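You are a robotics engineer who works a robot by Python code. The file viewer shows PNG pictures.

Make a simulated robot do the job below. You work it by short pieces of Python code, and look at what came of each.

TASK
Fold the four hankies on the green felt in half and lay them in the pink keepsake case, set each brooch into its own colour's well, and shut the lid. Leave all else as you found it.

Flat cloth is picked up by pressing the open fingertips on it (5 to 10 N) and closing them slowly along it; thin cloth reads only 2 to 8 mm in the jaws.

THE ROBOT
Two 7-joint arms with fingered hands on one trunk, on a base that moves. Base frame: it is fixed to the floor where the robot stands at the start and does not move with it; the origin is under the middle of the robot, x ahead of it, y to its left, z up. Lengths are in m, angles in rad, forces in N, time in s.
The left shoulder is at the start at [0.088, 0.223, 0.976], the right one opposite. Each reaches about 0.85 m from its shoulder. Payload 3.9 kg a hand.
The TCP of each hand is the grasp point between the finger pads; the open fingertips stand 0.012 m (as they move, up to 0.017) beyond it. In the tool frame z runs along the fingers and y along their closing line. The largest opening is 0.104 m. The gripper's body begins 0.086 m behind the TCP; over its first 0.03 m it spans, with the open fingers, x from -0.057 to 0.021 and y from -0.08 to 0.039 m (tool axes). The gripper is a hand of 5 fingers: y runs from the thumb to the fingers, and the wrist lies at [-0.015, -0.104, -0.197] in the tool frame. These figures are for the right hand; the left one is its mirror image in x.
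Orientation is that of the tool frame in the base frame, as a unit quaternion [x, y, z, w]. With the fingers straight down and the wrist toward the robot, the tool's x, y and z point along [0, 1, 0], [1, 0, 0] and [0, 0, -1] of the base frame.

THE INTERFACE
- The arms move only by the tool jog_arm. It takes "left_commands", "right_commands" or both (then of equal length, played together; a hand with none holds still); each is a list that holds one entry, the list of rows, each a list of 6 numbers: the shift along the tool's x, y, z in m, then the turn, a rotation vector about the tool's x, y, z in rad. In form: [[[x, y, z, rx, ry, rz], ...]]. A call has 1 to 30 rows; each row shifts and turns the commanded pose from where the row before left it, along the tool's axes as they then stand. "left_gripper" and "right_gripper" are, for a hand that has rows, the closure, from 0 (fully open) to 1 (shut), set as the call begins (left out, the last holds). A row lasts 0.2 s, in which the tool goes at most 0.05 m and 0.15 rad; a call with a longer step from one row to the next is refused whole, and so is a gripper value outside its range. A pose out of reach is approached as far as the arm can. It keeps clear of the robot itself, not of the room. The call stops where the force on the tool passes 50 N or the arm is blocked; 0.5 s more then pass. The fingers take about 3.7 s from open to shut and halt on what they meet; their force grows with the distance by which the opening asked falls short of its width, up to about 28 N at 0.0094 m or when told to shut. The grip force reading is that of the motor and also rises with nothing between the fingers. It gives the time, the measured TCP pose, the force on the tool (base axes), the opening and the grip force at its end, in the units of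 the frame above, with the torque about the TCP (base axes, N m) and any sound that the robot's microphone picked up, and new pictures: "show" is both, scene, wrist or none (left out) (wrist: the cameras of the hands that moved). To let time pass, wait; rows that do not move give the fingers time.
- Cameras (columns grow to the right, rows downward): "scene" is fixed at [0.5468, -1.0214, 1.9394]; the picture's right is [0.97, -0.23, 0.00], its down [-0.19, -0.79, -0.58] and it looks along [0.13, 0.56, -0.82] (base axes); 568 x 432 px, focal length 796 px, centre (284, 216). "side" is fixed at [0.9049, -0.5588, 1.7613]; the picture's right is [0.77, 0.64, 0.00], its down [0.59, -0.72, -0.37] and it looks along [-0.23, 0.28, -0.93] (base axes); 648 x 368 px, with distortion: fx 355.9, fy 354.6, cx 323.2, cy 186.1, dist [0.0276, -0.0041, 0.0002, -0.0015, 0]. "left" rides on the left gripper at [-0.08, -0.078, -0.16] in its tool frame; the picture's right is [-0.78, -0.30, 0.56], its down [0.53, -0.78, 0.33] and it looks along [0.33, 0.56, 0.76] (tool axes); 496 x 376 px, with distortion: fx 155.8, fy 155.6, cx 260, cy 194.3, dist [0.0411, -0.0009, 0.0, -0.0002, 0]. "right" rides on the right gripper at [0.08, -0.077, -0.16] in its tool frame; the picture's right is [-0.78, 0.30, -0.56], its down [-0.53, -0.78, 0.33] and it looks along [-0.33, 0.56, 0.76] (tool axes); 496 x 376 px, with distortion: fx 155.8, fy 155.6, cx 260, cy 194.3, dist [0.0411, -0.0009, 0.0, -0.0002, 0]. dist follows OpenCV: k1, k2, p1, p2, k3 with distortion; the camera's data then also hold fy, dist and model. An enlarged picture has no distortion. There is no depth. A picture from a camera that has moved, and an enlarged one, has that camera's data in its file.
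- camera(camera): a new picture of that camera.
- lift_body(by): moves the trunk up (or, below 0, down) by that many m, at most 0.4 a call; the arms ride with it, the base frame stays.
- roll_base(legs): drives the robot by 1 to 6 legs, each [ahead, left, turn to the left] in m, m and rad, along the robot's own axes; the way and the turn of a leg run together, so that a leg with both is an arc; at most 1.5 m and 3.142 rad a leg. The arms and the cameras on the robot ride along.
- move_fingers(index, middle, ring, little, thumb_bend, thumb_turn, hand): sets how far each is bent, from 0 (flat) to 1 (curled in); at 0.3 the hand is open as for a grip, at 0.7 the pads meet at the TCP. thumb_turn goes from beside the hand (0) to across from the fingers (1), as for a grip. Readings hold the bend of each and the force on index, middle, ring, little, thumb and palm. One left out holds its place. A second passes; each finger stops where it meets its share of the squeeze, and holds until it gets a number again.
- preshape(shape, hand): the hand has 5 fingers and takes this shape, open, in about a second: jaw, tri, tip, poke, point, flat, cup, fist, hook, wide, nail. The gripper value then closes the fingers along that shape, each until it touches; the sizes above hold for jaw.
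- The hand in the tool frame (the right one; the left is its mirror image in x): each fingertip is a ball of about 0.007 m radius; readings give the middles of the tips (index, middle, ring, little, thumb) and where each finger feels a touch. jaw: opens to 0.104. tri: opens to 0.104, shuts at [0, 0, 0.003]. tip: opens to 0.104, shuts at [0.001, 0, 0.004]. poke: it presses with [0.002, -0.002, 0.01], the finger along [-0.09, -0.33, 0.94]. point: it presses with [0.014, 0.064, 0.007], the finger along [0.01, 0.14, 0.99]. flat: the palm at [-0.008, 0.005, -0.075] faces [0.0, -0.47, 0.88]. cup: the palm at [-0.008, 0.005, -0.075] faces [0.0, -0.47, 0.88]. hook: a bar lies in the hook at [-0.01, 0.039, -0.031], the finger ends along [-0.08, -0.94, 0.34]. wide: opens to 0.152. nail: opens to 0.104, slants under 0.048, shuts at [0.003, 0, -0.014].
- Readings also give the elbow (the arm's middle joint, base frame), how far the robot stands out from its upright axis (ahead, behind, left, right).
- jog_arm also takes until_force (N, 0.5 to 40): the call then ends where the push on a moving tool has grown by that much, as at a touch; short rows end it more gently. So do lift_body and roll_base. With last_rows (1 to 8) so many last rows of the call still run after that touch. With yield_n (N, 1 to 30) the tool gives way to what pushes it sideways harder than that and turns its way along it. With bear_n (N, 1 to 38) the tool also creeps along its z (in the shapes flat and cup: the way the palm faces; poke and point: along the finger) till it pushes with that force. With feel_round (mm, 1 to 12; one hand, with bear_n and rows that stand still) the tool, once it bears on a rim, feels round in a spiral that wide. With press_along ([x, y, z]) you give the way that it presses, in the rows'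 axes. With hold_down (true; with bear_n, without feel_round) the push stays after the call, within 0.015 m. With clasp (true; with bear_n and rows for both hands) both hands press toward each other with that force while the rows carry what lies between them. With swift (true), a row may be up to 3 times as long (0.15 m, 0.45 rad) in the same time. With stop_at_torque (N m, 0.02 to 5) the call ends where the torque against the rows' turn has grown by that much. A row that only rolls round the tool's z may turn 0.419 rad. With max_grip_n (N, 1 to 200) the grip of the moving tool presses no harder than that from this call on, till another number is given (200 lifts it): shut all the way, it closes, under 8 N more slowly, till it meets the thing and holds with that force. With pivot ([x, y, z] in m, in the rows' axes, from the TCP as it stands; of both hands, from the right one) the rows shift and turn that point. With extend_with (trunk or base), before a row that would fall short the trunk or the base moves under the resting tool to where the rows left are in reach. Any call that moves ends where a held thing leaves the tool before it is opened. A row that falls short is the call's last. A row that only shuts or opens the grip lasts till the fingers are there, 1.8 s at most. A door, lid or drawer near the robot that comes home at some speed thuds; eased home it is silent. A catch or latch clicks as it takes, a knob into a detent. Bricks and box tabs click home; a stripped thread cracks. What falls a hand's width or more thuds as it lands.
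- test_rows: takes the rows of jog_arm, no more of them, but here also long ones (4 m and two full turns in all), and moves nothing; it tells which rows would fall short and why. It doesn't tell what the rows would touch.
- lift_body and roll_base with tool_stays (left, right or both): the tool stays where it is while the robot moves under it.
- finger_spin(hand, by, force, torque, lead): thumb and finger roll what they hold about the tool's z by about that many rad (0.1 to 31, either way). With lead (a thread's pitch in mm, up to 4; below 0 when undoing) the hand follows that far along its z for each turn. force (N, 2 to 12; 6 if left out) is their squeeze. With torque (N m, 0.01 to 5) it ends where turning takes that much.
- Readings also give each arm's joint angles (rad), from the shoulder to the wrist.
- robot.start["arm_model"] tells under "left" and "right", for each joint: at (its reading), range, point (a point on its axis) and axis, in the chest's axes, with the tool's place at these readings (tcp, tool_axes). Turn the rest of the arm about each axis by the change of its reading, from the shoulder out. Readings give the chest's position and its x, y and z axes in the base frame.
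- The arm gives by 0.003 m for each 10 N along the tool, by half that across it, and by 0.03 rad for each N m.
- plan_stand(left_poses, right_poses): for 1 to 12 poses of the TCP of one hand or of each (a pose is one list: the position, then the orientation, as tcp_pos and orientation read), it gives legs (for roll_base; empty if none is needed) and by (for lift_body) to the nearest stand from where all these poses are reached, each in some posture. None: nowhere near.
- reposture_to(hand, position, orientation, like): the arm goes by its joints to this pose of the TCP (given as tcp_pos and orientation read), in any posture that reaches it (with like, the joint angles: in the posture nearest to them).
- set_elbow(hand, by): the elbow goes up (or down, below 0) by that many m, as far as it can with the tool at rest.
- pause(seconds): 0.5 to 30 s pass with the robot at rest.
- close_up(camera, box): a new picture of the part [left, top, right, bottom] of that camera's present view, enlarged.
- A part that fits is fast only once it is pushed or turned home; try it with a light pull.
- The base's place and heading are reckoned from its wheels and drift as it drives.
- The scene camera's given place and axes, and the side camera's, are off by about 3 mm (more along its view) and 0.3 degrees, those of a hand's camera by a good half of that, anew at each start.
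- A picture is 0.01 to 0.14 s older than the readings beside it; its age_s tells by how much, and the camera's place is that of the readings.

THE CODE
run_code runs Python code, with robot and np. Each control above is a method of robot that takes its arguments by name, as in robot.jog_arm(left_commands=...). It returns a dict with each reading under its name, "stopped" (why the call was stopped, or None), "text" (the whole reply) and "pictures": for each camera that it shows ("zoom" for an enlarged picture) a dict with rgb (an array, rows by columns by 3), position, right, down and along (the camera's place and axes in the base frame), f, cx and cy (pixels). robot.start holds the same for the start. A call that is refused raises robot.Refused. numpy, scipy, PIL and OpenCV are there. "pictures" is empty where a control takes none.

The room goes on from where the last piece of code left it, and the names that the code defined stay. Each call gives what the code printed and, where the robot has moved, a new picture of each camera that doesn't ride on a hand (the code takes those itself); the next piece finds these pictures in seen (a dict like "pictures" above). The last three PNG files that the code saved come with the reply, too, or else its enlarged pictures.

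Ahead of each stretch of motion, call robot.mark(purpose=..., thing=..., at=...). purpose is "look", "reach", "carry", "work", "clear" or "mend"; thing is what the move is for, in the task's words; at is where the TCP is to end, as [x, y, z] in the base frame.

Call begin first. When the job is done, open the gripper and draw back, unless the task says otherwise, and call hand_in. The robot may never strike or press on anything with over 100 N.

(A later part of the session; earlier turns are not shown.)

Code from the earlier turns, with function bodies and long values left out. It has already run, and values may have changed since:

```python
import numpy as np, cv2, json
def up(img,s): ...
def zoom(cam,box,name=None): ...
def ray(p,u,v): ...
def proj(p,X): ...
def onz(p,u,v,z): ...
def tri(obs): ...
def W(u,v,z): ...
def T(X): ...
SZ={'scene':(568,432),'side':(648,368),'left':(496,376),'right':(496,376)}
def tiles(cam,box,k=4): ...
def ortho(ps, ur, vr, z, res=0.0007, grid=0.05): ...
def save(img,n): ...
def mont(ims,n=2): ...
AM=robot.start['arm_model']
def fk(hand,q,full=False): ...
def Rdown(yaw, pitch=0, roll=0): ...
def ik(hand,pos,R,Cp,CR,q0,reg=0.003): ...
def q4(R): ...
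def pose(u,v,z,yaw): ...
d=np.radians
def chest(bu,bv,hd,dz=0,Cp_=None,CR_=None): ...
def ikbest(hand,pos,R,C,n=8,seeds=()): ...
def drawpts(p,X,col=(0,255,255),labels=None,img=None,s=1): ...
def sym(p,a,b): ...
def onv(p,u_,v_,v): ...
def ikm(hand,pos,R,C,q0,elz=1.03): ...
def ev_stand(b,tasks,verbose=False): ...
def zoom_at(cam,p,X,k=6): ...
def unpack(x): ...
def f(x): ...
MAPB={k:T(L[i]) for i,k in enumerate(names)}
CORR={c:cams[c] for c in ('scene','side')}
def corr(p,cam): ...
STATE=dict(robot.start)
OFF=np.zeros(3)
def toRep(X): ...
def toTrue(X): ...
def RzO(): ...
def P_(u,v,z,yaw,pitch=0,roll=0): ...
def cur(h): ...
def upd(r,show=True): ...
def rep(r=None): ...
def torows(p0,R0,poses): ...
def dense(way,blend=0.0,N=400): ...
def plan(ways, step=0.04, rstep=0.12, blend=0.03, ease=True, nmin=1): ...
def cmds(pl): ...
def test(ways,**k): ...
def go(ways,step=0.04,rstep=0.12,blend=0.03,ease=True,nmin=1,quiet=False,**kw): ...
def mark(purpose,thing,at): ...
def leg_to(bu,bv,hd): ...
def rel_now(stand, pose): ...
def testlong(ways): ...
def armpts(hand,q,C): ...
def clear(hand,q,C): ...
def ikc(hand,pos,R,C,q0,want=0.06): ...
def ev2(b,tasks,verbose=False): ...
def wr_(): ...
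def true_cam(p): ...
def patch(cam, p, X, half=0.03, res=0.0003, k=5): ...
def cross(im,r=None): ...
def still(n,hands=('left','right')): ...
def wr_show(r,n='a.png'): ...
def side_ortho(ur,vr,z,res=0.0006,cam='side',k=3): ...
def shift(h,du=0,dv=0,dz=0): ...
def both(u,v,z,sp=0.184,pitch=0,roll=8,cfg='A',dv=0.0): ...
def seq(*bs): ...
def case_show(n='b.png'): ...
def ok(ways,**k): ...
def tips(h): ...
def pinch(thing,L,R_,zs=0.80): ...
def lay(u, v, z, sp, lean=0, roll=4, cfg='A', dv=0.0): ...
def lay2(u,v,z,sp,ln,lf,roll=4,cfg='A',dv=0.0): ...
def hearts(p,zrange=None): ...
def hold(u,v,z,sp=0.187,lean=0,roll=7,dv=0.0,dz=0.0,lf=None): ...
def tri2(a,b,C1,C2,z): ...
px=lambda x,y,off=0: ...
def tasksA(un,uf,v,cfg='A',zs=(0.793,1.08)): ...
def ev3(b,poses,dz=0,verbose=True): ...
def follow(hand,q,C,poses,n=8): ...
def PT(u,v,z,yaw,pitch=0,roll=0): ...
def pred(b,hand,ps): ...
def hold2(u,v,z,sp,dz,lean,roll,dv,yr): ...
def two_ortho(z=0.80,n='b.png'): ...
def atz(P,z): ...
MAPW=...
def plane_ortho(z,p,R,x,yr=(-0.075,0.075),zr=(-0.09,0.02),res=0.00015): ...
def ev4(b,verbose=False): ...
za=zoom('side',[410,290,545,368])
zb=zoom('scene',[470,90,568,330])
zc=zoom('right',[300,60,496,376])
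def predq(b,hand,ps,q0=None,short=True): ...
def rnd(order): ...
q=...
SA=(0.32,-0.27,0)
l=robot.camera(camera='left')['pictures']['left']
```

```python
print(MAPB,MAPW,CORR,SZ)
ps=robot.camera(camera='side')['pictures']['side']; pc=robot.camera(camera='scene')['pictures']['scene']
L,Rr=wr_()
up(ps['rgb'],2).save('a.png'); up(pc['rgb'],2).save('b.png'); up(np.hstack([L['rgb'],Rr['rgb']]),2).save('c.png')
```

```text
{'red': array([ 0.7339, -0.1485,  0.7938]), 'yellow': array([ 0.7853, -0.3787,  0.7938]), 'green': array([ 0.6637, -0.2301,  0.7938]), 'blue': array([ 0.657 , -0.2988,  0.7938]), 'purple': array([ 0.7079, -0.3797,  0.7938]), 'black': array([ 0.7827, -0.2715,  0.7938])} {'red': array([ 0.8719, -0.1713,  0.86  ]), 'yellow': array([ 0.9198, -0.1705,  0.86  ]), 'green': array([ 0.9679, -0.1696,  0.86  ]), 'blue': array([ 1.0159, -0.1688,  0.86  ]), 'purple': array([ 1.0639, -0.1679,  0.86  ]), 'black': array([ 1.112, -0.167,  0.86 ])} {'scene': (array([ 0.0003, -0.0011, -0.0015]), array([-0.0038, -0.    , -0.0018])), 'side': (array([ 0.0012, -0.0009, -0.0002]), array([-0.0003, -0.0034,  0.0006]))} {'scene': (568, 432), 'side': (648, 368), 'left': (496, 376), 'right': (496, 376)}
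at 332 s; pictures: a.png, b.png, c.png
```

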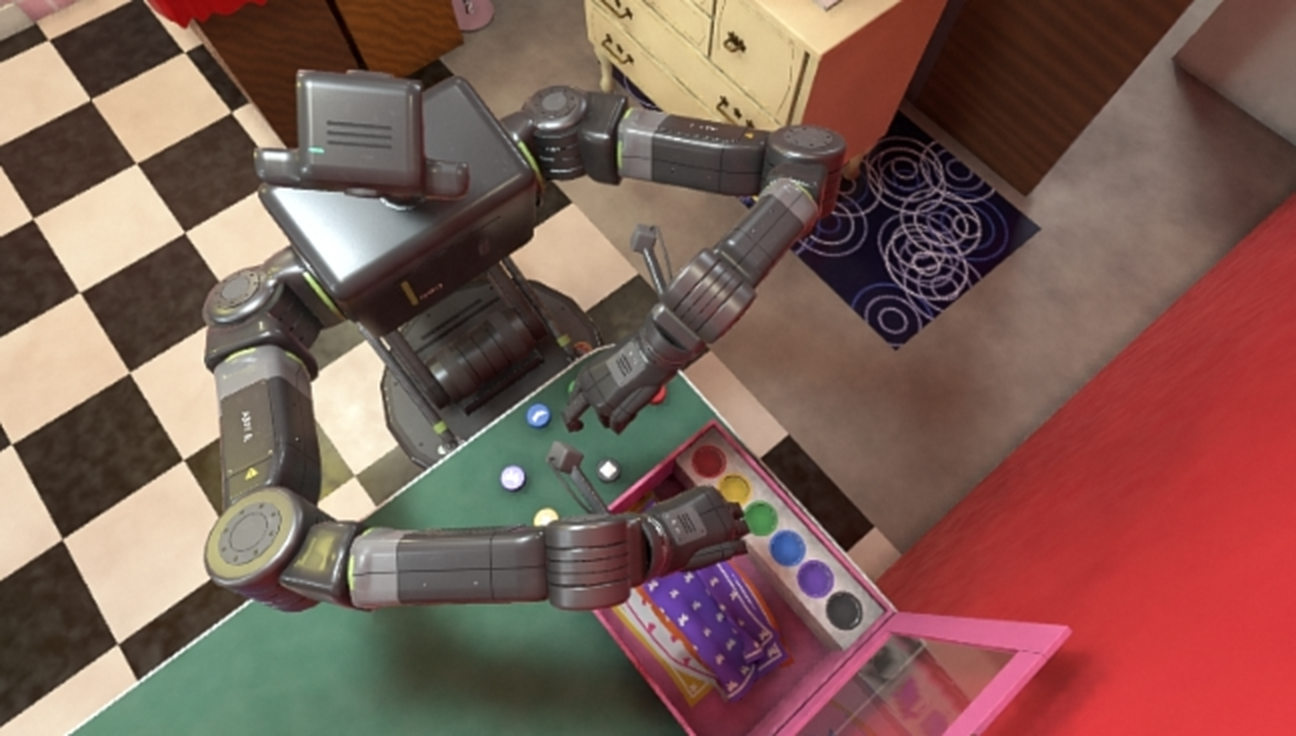

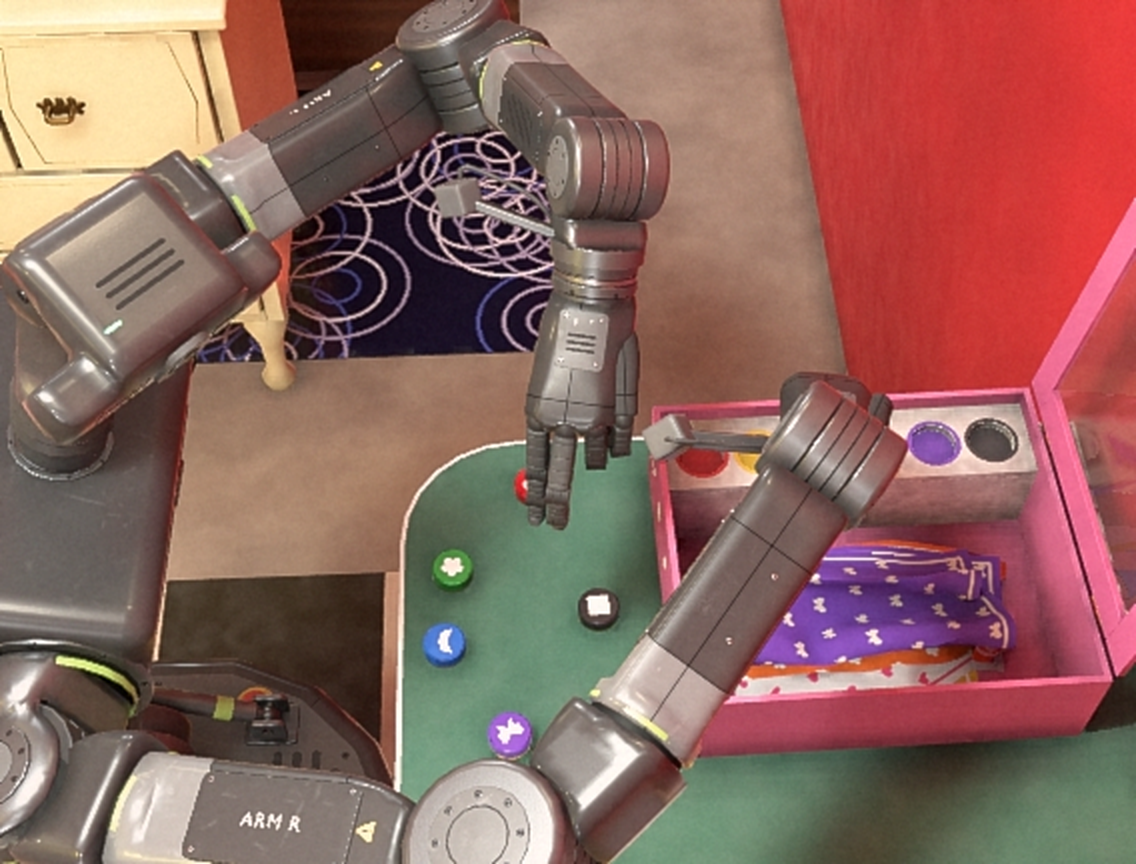

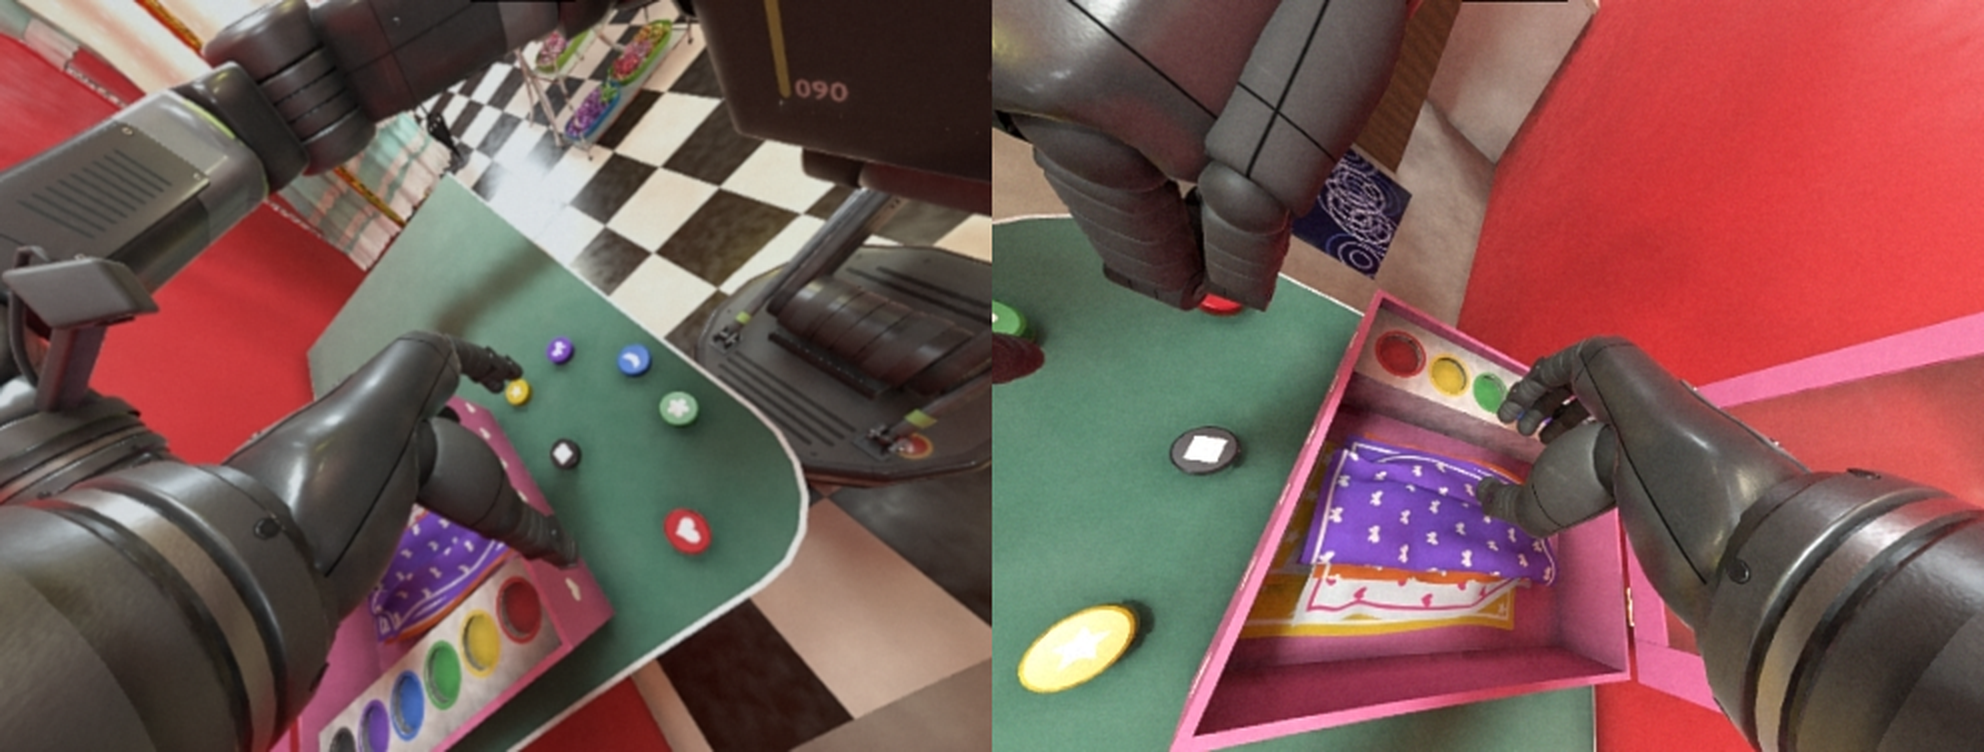

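```python
SA=(0.32,-0.27,0)
q=None
seqp=[]
PY={'red':-70,'green':-80,'blue':-80,'purple':-80,'yellow':-110,'black':-110}
for c in ['red','yellow','green','blue','purple']:
    b=MAPB[c]; w=MAPW[c]
    print(c)
    q=predq(SA,'left',[(b[0],b[1],0.83,PY[c]),(b[0],b[1],0.7955,PY[c]),(b[0],b[1],0.91,PY[c]),(w[0],w[1],0.91,-56),(w[0],w[1],0.872,-56),(w[0],w[1],0.91,-56)],q)
print('right')
predq(SA,'right',[(0.88,-0.42,0.97,75),(0.78,-0.62,0.97,70)])
predq(SA,'right',[(0.88,-0.42,0.97,75),(0.72,-0.62,0.97,60)])
```

```text
red
[  0.734  -0.149   0.83  -70.   ] [ 1.8   1.04 -1.33  2.23  1.69 -1.1  -0.02] e 0.0 m 0.28 tab 0.096 el [0.59 0.23 0.97]
[  0.734  -0.149   0.796 -70.   ] [ 1.73  1.05 -1.37  2.25  1.61 -1.04 -0.03] e 0.0 m 0.26 tab 0.061 el [0.58 0.23 0.96]
[  0.734  -0.149   0.91  -70.   ] [ 1.96  0.99 -1.23  2.15  1.87 -1.25  0.  ] e 0.0 m 0.36 tab 0.145 el [0.6  0.22 1.  ]
[  0.872  -0.171   0.91  -56.   ] [ 1.97  0.73 -1.33  1.71  1.69 -1.23  0.04] e 0.0 m 0.77 tab 0.152 el [0.66 0.16 1.01]
[  0.872  -0.171   0.872 -56.   ] [ 1.91  0.76 -1.36  1.76  1.64 -1.17  0.04] e 0.0 m 0.76 tab 0.134 el [0.66 0.16 1.  ]
[  0.872  -0.171   0.91  -56.   ] [ 1.97  0.73 -1.33  1.71  1.69 -1.23  0.04] e 0.0 m 0.77 tab 0.152 el [0.66 0.16 1.01]
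yellow
[   0.785   -0.379    0.83  -110.   ] [ 1.79  0.18 -1.33  1.46  1.88 -1.28 -0.66] e 0.0 m 0.58 tab 0.096 el [ 0.73 -0.01  0.96]
[   0.785   -0.379    0.796 -110.   ] [ 1.73  0.19 -1.36  1.48  1.84 -1.23 -0.68] e 0.0 m 0.59 tab 0.062 el [ 0.73 -0.01  0.94]
[   0.785   -0.379    0.91  -110.   ] [ 1.92  0.14 -1.25  1.39  1.97 -1.39 -0.63] e 0.0 m 0.54 tab 0.146 el [ 0.73 -0.02  1.01]
[  0.92  -0.17   0.91 -56.  ] [ 1.96  0.64 -1.33  1.5   1.7  -1.25 -0.1 ] e 0.0 m 0.76 tab 0.15 el [0.68 0.13 1.01]
[  0.92   -0.17    0.872 -56.   ] [ 1.9   0.66 -1.35  1.54  1.66 -1.18 -0.09] e 0.0 m 0.83 tab 0.132 el [0.67 0.14 0.99]
[  0.92  -0.17   0.91 -56.  ] [ 1.96  0.64 -1.33  1.5   1.7  -1.25 -0.1 ] e 0.0 m 0.76 tab 0.15 el [0.68 0.13 1.01]
green
[  0.664  -0.23    0.83  -80.   ] [ 1.84  0.8  -1.35  2.38  1.59 -1.09  0.21] e 0.0 m 0.14 tab 0.096 el [0.65 0.17 0.98]
[  0.664  -0.23    0.796 -80.   ] [ 1.77  0.81 -1.41  2.39  1.48 -1.05  0.21] e 0.0 m 0.12 tab 0.061 el [0.64 0.18 0.96]
[  0.664  -0.23    0.91  -80.   ] [ 2.    0.77 -1.22  2.29  1.84 -1.2   0.21] e 0.0 m 0.23 tab 0.16 el [0.65 0.17 1.02]
[  0.968  -0.17    0.91  -56.   ] [ 1.96  0.53 -1.32  1.25  1.72 -1.26 -0.25] e 0.0 m 0.75 tab 0.152 el [0.69 0.1  1.01]
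[  0.968  -0.17    0.872 -56.   ] [ 1.89  0.55 -1.34  1.29  1.69 -1.2  -0.25] e 0.0 m 0.81 tab 0.133 el [0.69 0.11 0.99]
[  0.968  -0.17    0.91  -56.   ] [ 1.96  0.53 -1.32  1.25  1.72 -1.26 -0.25] e 0.0 m 0.75 tab 0.152 el [0.69 0.1  1.01]
blue
[  0.657  -0.299   0.83  -80.   ] [ 1.87  0.54 -1.39  2.3   1.46 -1.1   0.42] e 0.0 m 0.21 tab 0.096 el [0.69 0.1  0.99]
[  0.657  -0.299   0.796 -80.   ] [ 1.8   0.55 -1.46  2.32  1.35 -1.07  0.43] e 0.0 m 0.2 tab 0.062 el [0.69 0.11 0.96]
[  0.657  -0.299   0.91  -80.   ] [ 2.02  0.52 -1.24  2.22  1.7  -1.2   0.39] e 0.0 m 0.3 tab 0.17 el [0.69 0.1  1.03]
[  1.016  -0.169   0.91  -56.   ] [ 1.96  0.38 -1.29  0.93  1.72 -1.3  -0.43] e 0.0 m 0.71 tab 0.154 el [0.71 0.06 1.01]
[  1.016  -0.169   0.872 -56.   ] [ 1.89  0.41 -1.3   0.98  1.7  -1.24 -0.43] e 0.0 m 0.77 tab 0.133 el [0.71 0.07 0.99]
[  1.016  -0.169   0.91  -56.   ] [ 1.96  0.38 -1.29  0.92  1.72 -1.3  -0.43] e 0.0 m 0.71 tab 0.154 el [0.71 0.06 1.01]
purple
[  0.708  -0.38    0.83  -80.   ] [ 1.85  0.28 -1.41  1.98  1.44 -1.11  0.34] e 0.0 m 0.54 tab 0.096 el [0.72 0.02 0.98]
[  0.708  -0.38    0.796 -80.   ] [ 1.79  0.29 -1.46  1.99  1.35 -1.06  0.35] e 0.0 m 0.52 tab 0.062 el [0.72 0.03 0.96]
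[  0.708  -0.38    0.91  -80.   ] [ 1.98  0.26 -1.28  1.9   1.62 -1.21  0.31] e 0.0 m 0.61 tab 0.164 el [0.72 0.02 1.02]
[  1.064  -0.168   0.91  -56.   ] [ 2.    0.11 -1.23  0.34  1.72 -1.36 -0.75] e 0.001 m 0.3 tab 0.17 el [ 0.73 -0.03  1.03]
[  1.064  -0.168   0.872 -56.   ] [ 1.93  0.18 -1.24  0.47  1.71 -1.29 -0.71] e 0.0 m 0.44 tab 0.138 el [ 0.73 -0.01  1.01]
[  1.064  -0.168   0.91  -56.   ] [ 2.01  0.1  -1.23  0.31  1.72 -1.36 -0.77] e 0.0 m 0.28 tab 0.171 el [ 0.73 -0.03  1.03]
right
[ 0.88 -0.42  0.97 75.  ] [ 2.2   0.74 -1.5   1.42  2.14 -1.35 -0.56] e 0.0 m 0.65 tab 0.197 el [ 0.64 -0.7   1.06]
[ 0.78 -0.62  0.97 70.  ] [ 2.25  1.28 -1.46  1.62  2.19 -1.6  -0.72] e 0.0 m 0.41 tab 0.187 el [ 0.5  -0.8   1.02]
[ 0.88 -0.42  0.97 75.  ] [ 2.2   0.74 -1.5   1.42  2.14 -1.35 -0.56] e 0.0 m 0.65 tab 0.197 el [ 0.64 -0.7   1.06]
[ 0.72 -0.62  0.97 60.  ] [ 2.33  1.47 -1.44  1.88  2.16 -1.57 -0.47] e 0.0 m 0.44 tab 0.201 el [ 0.45 -0.82  1.  ]
at 332 s; pictures: none, as the robot has not moved
```

```python
OFF[:2]+=W(0.0015,-0.0014,0)[:2]
b=MAPB['red']
ways={'left':[P_(b[0],b[1]-0.01,0.88,-75,-1),P_(b[0],b[1],0.822,-64,-1)],'right':[P_(0.85,-0.46,0.965,74),P_(0.78,-0.62,0.97,70)]}
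if ok(ways):
    mark('reach','red brooch',P_(b[0],b[1],0.7955,-64)[0])
    r=go(ways,left_gripper=0.5,show='wrist')
    print(tips('left').round(4))
    wr_show(r)
```

```text
t 335.0 stopped: None
   left joints allow a turn about the tool's z of: [3.316, -2.443] | right joints allow a turn about the tool's z of: [3.491, -1.396]
   left [ 0.7337 -0.148   0.8225] yaw -64.3 z [ 0.009 -0.014 -1.   ] F [ 0.5 -0.2  0.7] gap 0.051 grip 0.1 ff [0.0, 0.0, 0.1, 0.1, 0.0, 0.0]
       q [ 1.8   1.09 -1.35  2.31  1.59 -1.06  0.13] el [0.58 0.23 0.97]
   right [ 0.7798 -0.621   0.9683] yaw 69.8 z [ 0.002  0.002 -1.   ] F [ 0.1 -0.1 -0.2] gap 0.0354 grip 0.0 ff [0.1, 0.0, 0.1, 0.0, 0.0, 0.1]
       q [ 2.24  1.3  -1.45  1.65  2.19 -1.59 -0.71] el [ 0.5  -0.81  1.02]
[[ 0.7402 -0.1816  0.8188]
 [ 0.7557 -0.1735  0.819 ]
 [ 0.7525 -0.1297  0.8778]
 [ 0.7629 -0.1229  0.884 ]
 [ 0.7186 -0.1179  0.8187]]
at 335 s; pictures: scene, side, a.png
```

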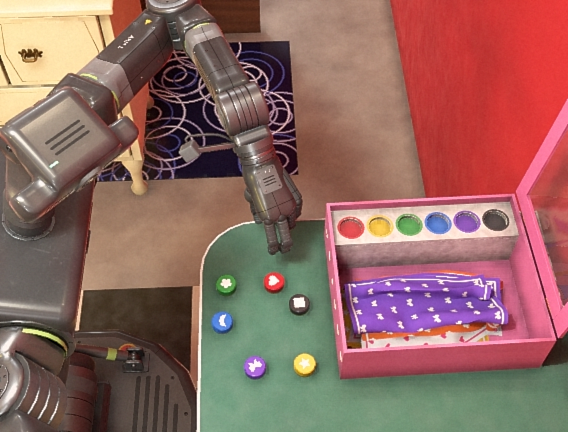

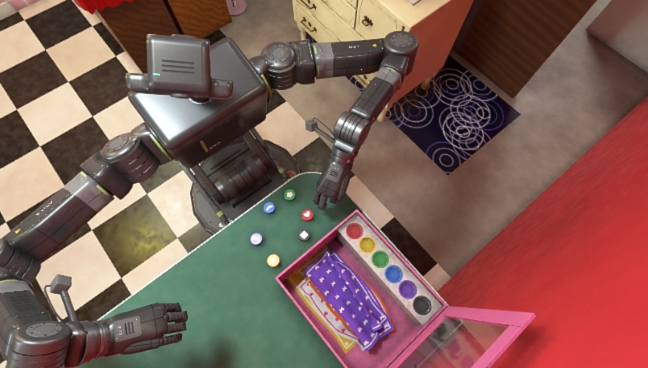

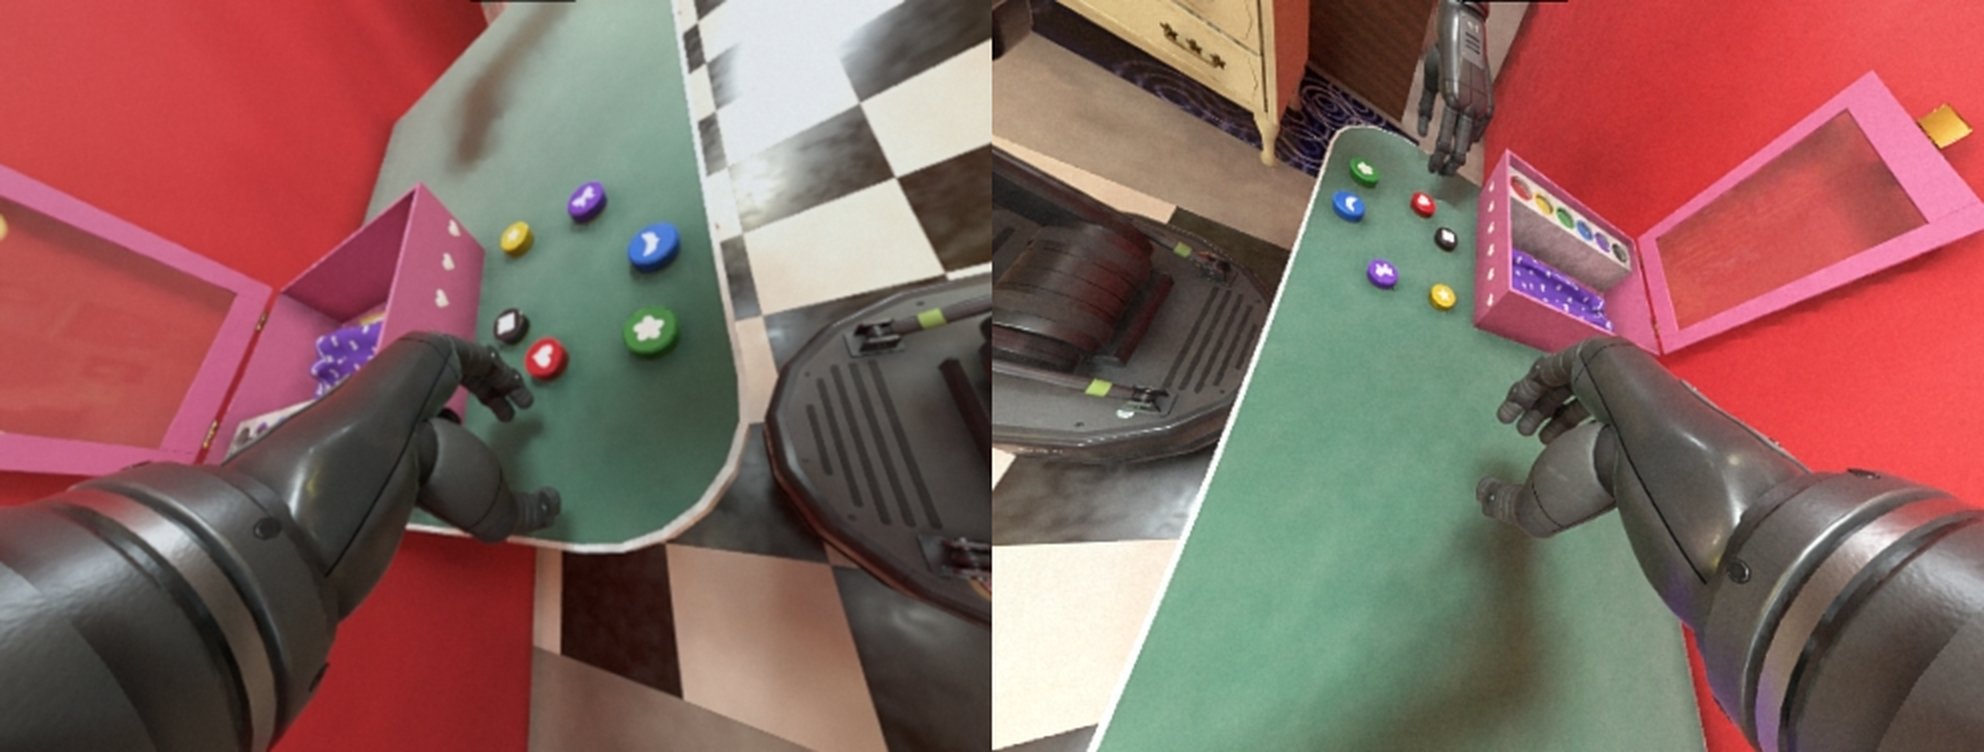

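```python
ps=robot.camera(camera='side')['pictures']['side']; pc=robot.camera(camera='scene')['pictures']['scene']
L,Rr=wr_()
zs=corr(zoom_at('side',ps,W(0.73,-0.28,0.79),4),'side'); zc=corr(zoom_at('scene',pc,W(0.73,-0.28,0.79),3),'scene')
zl=true_cam(zoom_at('left',L,toRep(W(0.72,-0.27,0.79)),3))
ims=[ortho([z],(0.61,0.85),(-0.42,-0.11),0.7938,0.0004,0.02) for z in (zs,zc,zl)]
save(np.hstack(ims),'a.png')
```

```text
at 335 s; pictures: a.png
```

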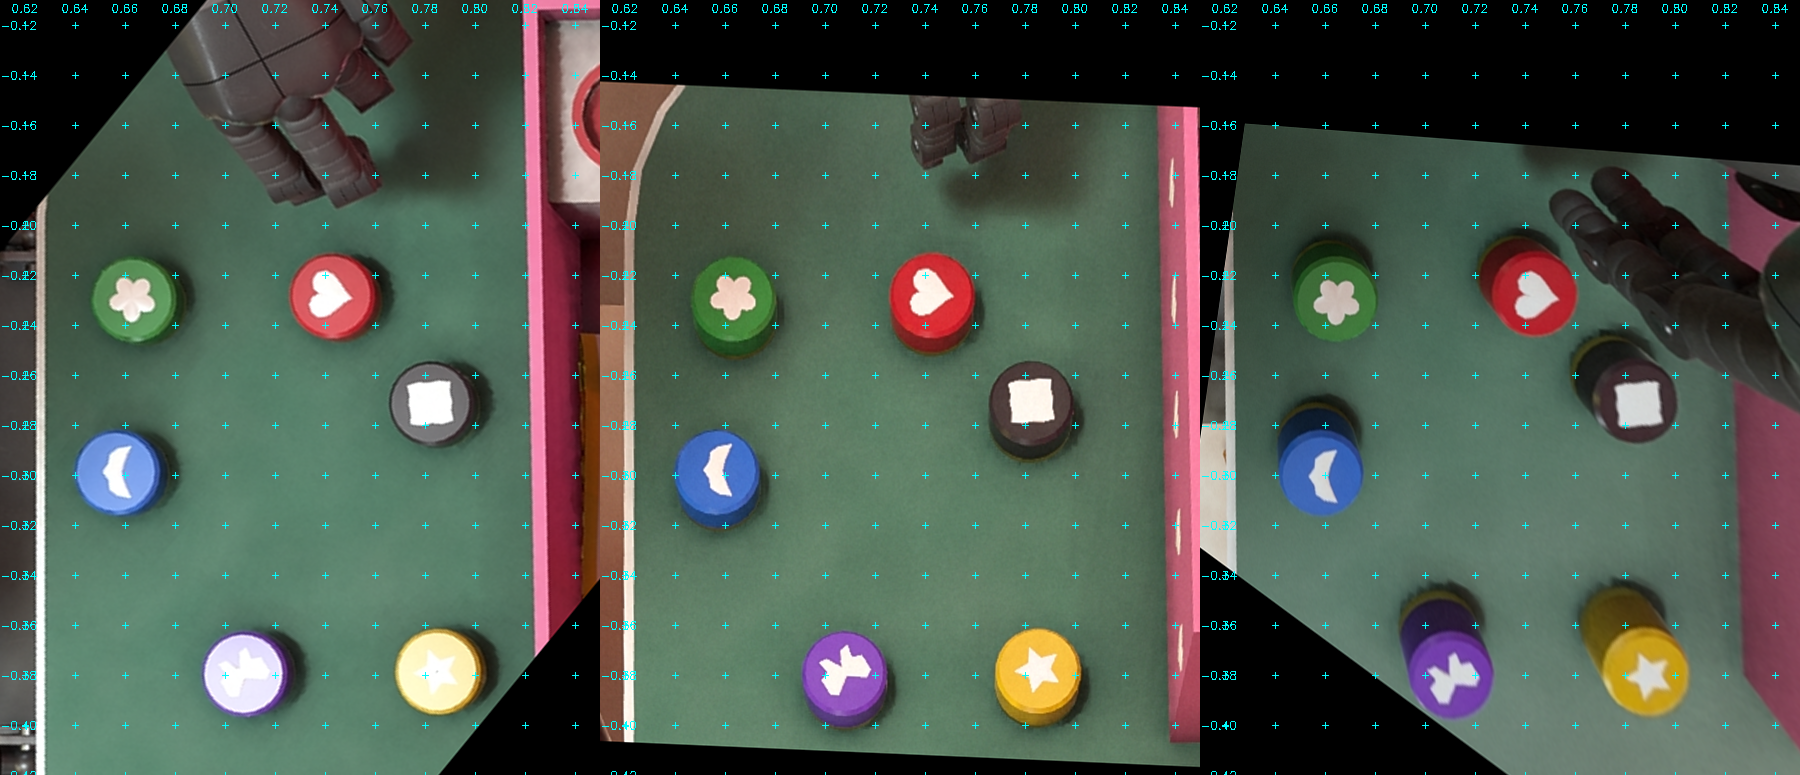

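```python
from scipy import ndimage as ndi
def fit_circle(im,res,r,c0=None,search=0.005,arc=(0,360),rr=None,mask=None):
    # im: ortho patch (right=+u, up=+v); returns offset (du,dv) of the circle of radius r from the middle
    g=cv2.GaussianBlur(im.astype(np.float32),(0,0),1.2)
    gx=cv2.Sobel(g,cv2.CV_32F,1,0); gy=cv2.Sobel(g,cv2.CV_32F,0,1)
    n=im.shape[0]/2; a=np.radians(np.arange(arc[0],arc[1],3.)); ca,sa=np.cos(a),np.sin(a)
    best=(-1,0,0,r); c0=(0,0) if c0 is None else c0
    def sc(du,dv,r):
        x=(n+(du+r*ca)/res).astype(np.float32)[None]; y=(n-(dv+r*sa)/res).astype(np.float32)[None]
        G=cv2.remap(gx,x,y,cv2.INTER_LINEAR)[0]*ca[:,None]-cv2.remap(gy,x,y,cv2.INTER_LINEAR)[0]*sa[:,None]
        return np.mean(np.sqrt(np.linalg.norm(G,axis=1)))
    for st,rg in ((0.0004,search),(0.0001,0.0005)):
        for r_ in ([r] if rr is None else rr):
            for du in np.arange(c0[0]-rg,c0[0]+rg+1e-9,st):
                for dv in np.arange(c0[1]-rg,c0[1]+rg+1e-9,st):
                    s=sc(du,dv,r_)
                    if s>best[0]: best=(s,du,dv,r_)
        c0=best[1:3]
    return best
def draw_c(im,res,du,dv,r,col=(0,255,255)):
    n=im.shape[0]/2
    for a in np.radians(np.arange(0,360,10)):
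        cv2.circle(im,(int(round((n+(du+r*np.cos(a))/res)*16)),int(round((n-(dv+r*np.sin(a))/res)*16))),10,col,-1,cv2.LINE_AA,4)
    cv2.drawMarker(im,(int(round(n+du/res)),int(round(n-dv/res))),col,cv2.MARKER_CROSS,10,1)
    return im
def bright(im,g=0.7): return np.ascontiguousarray((255*(im/255.)**g).astype(np.uint8))
RES=0.00015
def meas_b(X,cam='left',p=None,r=0.0168,half=0.036,search=0.005):
    p=p or robot.camera(camera=cam)['pictures'][cam]
    im,z=patch(cam,p,X,half,RES,5 if cam in('left','right') else 6)
    c=T(z['position']); a=np.degrees(np.arctan2(X[1]-c[1],X[0]-c[0]))
    s,du,dv,_=fit_circle(im,RES,r,arc=(a-100,a+100),search=search)
    im=draw_c(bright(im),RES,du,dv,r)
    return np.array([X[0]+du,X[1]+dv,X[2]]),im
MAPB['red']=np.array([0.7431,-0.2285,0.7938])
ims=[]
for c in ['red','green','blue','black']:
    for cam,p in (('left',L),('side',ps)):
        X,im=meas_b(MAPB[c],cam,p); ims.append(im); print(c,cam,X.round(4),((X-MAPB[c])*1000).round(1))
save(mont(ims,4),'b.png')
b=MAPB['red']
ways={'left':[P_(b[0],b[1],0.817,-92,-1)]}
if ok(ways):
    mark('reach','red brooch',P_(b[0],b[1],0.7955,-92)[0])
    r=go(ways,step=0.03,show='wrist')
    X,im=meas_b(b); print(X.round(4)); save(im,'a.png')
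```

```text
red left [ 0.7436 -0.2273  0.7938] [0.5 1.2 0. ]
red side [ 0.7429 -0.2293  0.7938] [-0.2 -0.8  0. ]
green left [ 0.6641 -0.2294  0.7938] [0.4 0.7 0. ]
green side [ 0.6641 -0.2303  0.7938] [ 0.4 -0.2  0. ]
blue left [ 0.6582 -0.2991  0.7938] [ 1.2 -0.3  0. ]
blue side [ 0.6575 -0.2994  0.7938] [ 0.5 -0.6  0. ]
black left [ 0.7841 -0.2702  0.7938] [1.4 1.3 0. ]
black side [ 0.7825 -0.2712  0.7938] [-0.2  0.3  0. ]
t 336.7 stopped: None
   left joints allow a turn about the tool's z of: [2.967, -3.665]
   left [ 0.7436 -0.2287  0.8174] yaw -91.8 z [-0.001 -0.016 -1.   ] F [ 0.2 -0.2  0.7] gap 0.051 grip 0.0 ff [0.1, 0.0, 0.0, 0.0, 0.0, 0.1]
       q [ 1.76  0.76 -1.35  2.06  1.8  -1.11 -0.33] el [0.66 0.16 0.96]
   right [ 0.7801 -0.6206  0.9685] yaw 69.8 z [ 0.002  0.002 -1.   ] F [ 0.2  0.  -0.1] gap 0.0354 grip 0.0 ff [0.0, 0.0, 0.0, 0.0, 0.0, 0.0]
       q [ 2.24  1.3  -1.44  1.66  2.19 -1.59 -0.7 ] el [ 0.5  -0.81  1.02]
[ 0.7436 -0.2278  0.7938]
at 337 s; pictures: scene, side, b.png, a.png
```

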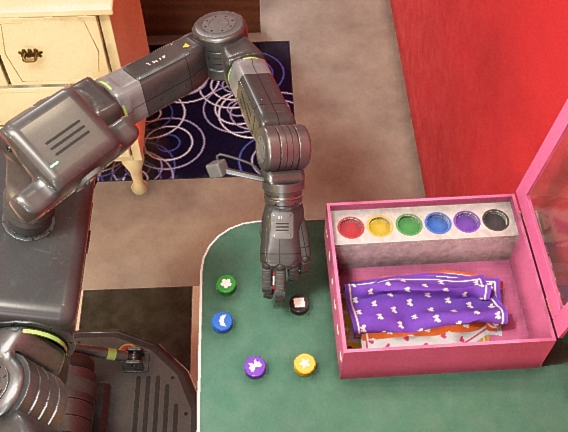

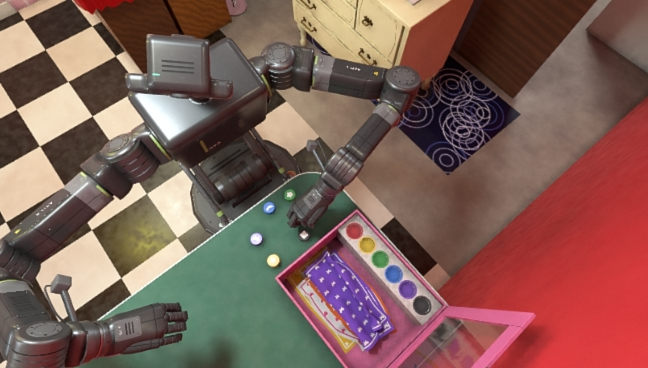

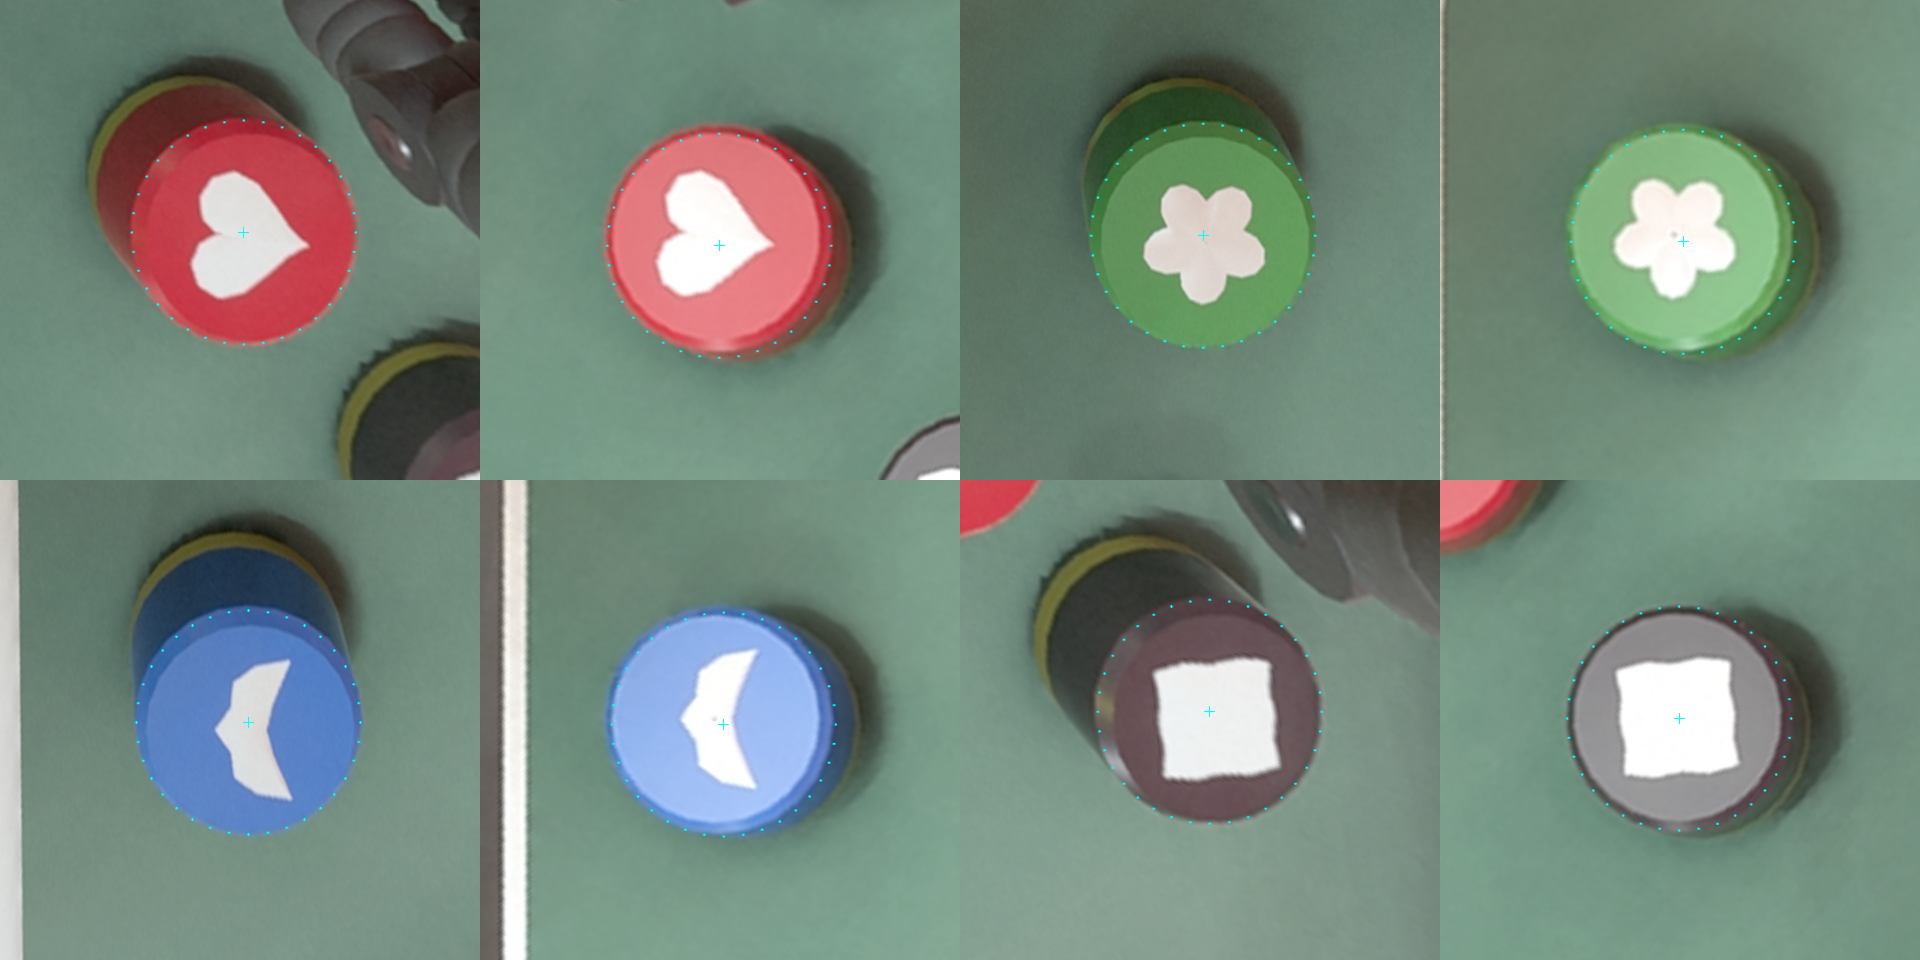

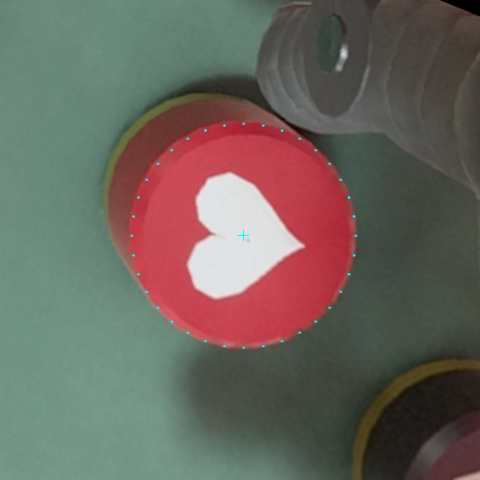

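```python
ZP=0.7957
r=go({'left':[P_(0.7442,-0.2284,ZP,-92,-1)]},step=0.012,quiet=True)
print(T(toTrue(cur('left')[0])).round(4),STATE['left_ft_force'],STATE['left_finger forces'])
r=upd(robot.jog_arm(**still(1,('left',)),left_gripper=1.0,max_grip_n=6))
print(tips('left').round(4)); print(STATE['left_fingertips']); print(r.get('left_touch'))
L=robot.camera(camera='left')['pictures']['left']
p=T(toTrue(cur('left')[0]))
X,im=meas_b(np.array([p[0],p[1],0.7926]),'left',L); print(X.round(4))
z=zoom_at('left',L,cur('left')[0],4)
save(np.hstack([im,cv2.resize(bright(z['rgb']),(633,480))]),'a.png')
```

```text
[ 0.7447 -0.2283  0.7957] [0.5, -0.5, 0.7] [0.0, 0.0, 0.1, 0.1, 0.0, 0.0]
t 339.8 stopped: None
   left joints allow a turn about the tool's z of: [2.967, -3.665]
   left [ 0.7446 -0.2282  0.7956] yaw -91.7 z [-0.   -0.02 -1.  ] F [ 0.6 -0.5  0.6] gap 0.0283 grip 5.9 ff [2.6, 2.6, 0.0, 0.0, 5.4, 0.0]
       q [ 1.72  0.77 -1.37  2.06  1.76 -1.08 -0.35] el [0.66 0.16 0.95]
   right [ 0.7802 -0.6207  0.9684] yaw 69.8 z [ 0.002  0.002 -1.   ] F [ 0.2  0.1 -0.2] gap 0.0354 grip 0.0 ff [0.0, 0.1, 0.0, 0.0, 0.1, 0.0]
       q [ 2.24  1.3  -1.44  1.66  2.19 -1.59 -0.7 ] el [ 0.5  -0.81  1.02]
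[[ 0.735  -0.2489  0.7921]
 [ 0.7528 -0.247   0.7922]
 [ 0.77   -0.2207  0.8562]
 [ 0.7802 -0.2199  0.8614]
 [ 0.7462 -0.2057  0.7916]]
[[-0.009, 0.0209, 0.0039], [0.0087, 0.0184, 0.0038], [0.0252, -0.0071, -0.0608], [0.0353, -0.0081, -0.066], [0.0009, -0.0226, 0.0035]]
[[-0.0083, 0.0154, 0.004], [0.006, 0.0136, 0.0041], None, None, [-0.0003, -0.0168, 0.0032]]
[ 0.7433 -0.2309  0.7926]
at 340 s; pictures: scene, side, a.png
```

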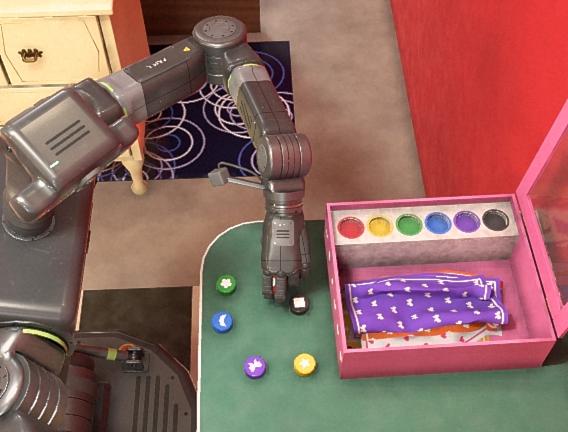

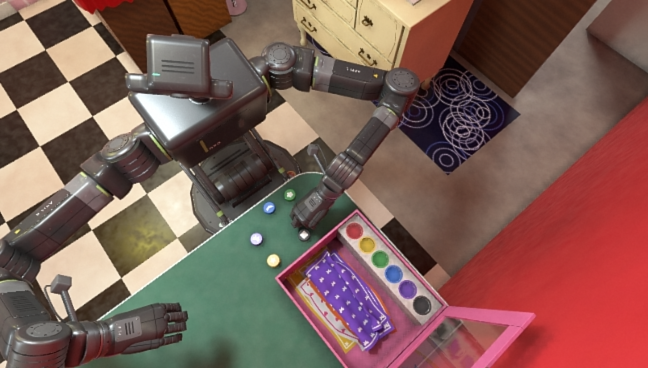

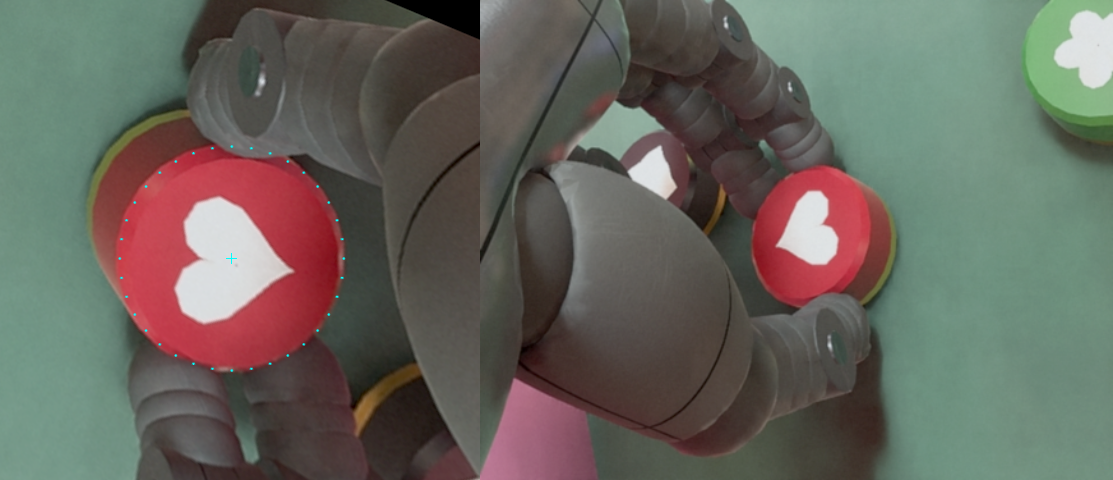

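```python
def in_hand(ztool=0.0031,L=None):
    # the brooch's middle in the tool frame, as the hand camera sees it
    L=L or robot.camera(camera='left')['pictures']['left']; p,R=cur('left')
    z=zoom_at('left',L,p,5); half=0.036
    xs=np.arange(-half,half,RES)[:480]; Xg,Yg=np.meshgrid(xs,xs)   # right = tool x, down = tool y
    X=p+(R@np.stack([Xg.ravel(),Yg.ravel(),np.full(Xg.size,ztool)])).T
    uv,_=proj(z,X); im=cv2.remap(z['rgb'],uv[:,0].reshape(Xg.shape).astype(np.float32),uv[:,1].reshape(Xg.shape).astype(np.float32),cv2.INTER_CUBIC)
    s,du,dv,_=fit_circle(im,RES,0.0168,arc=(-130,70),search=0.005)
    return np.array([du,-dv,ztool]),draw_c(bright(im),RES,du,dv,0.0168)
h0,im0=in_hand(); print(h0.round(4))
w=MAPW['red']; p=T(toTrue(cur('left')[0]))
ways={'left':[P_(p[0],p[1],0.86,-90,-1),P_(0.785,-0.205,0.915,-75,-1),P_(w[0],w[1],0.915,-56,-1),P_(w[0],w[1],0.887,-56,-1)]}
if ok(ways,step=0.03,blend=0.02):
    mark('carry','red brooch',P_(w[0],w[1],0.872,-56)[0])
    r=go(ways,step=0.03,blend=0.02)
    L=robot.camera(camera='left')['pictures']['left']
    h1,im1=in_hand(L=L); print(h1.round(4))
    im2,z=patch('left',L,w,0.036,RES,5); im2=draw_c(draw_c(bright(im2),RES,0,0,0.0222),RES,0,0,0.01835)
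    save(np.hstack([im0,im1,im2]),'a.png'); up(L['rgb'],3).save('b.png')
```

```text
[-0.0012  0.0025  0.0031]
t 342.2 stopped: None
   left joints allow a turn about the tool's z of: [2.618, -3.316]
   left [ 0.8722 -0.1719  0.8866] yaw -56.2 z [ 0.007 -0.012 -1.   ] F [ 0.5 -0.2  0.9] gap 0.0285 grip 5.7 ff [2.7, 2.9, 0.0, 0.1, 5.4, 0.0]
       q [ 1.94  0.78 -1.36  1.78  1.67 -1.17  0.05] el [0.66 0.17 1.  ]
   right [ 0.7801 -0.6205  0.9686] yaw 69.8 z [ 0.002  0.002 -1.   ] F [ 0.1 -0.1 -0.2] gap 0.0354 grip 0.1 ff [0.0, 0.1, 0.1, 0.0, 0.1, 0.1]
       q [ 2.24  1.3  -1.44  1.66  2.19 -1.59 -0.7 ] el [ 0.5  -0.81  1.02]
[-0.0021  0.0018  0.0031]
at 342 s; pictures: scene, side, a.png, b.png
```

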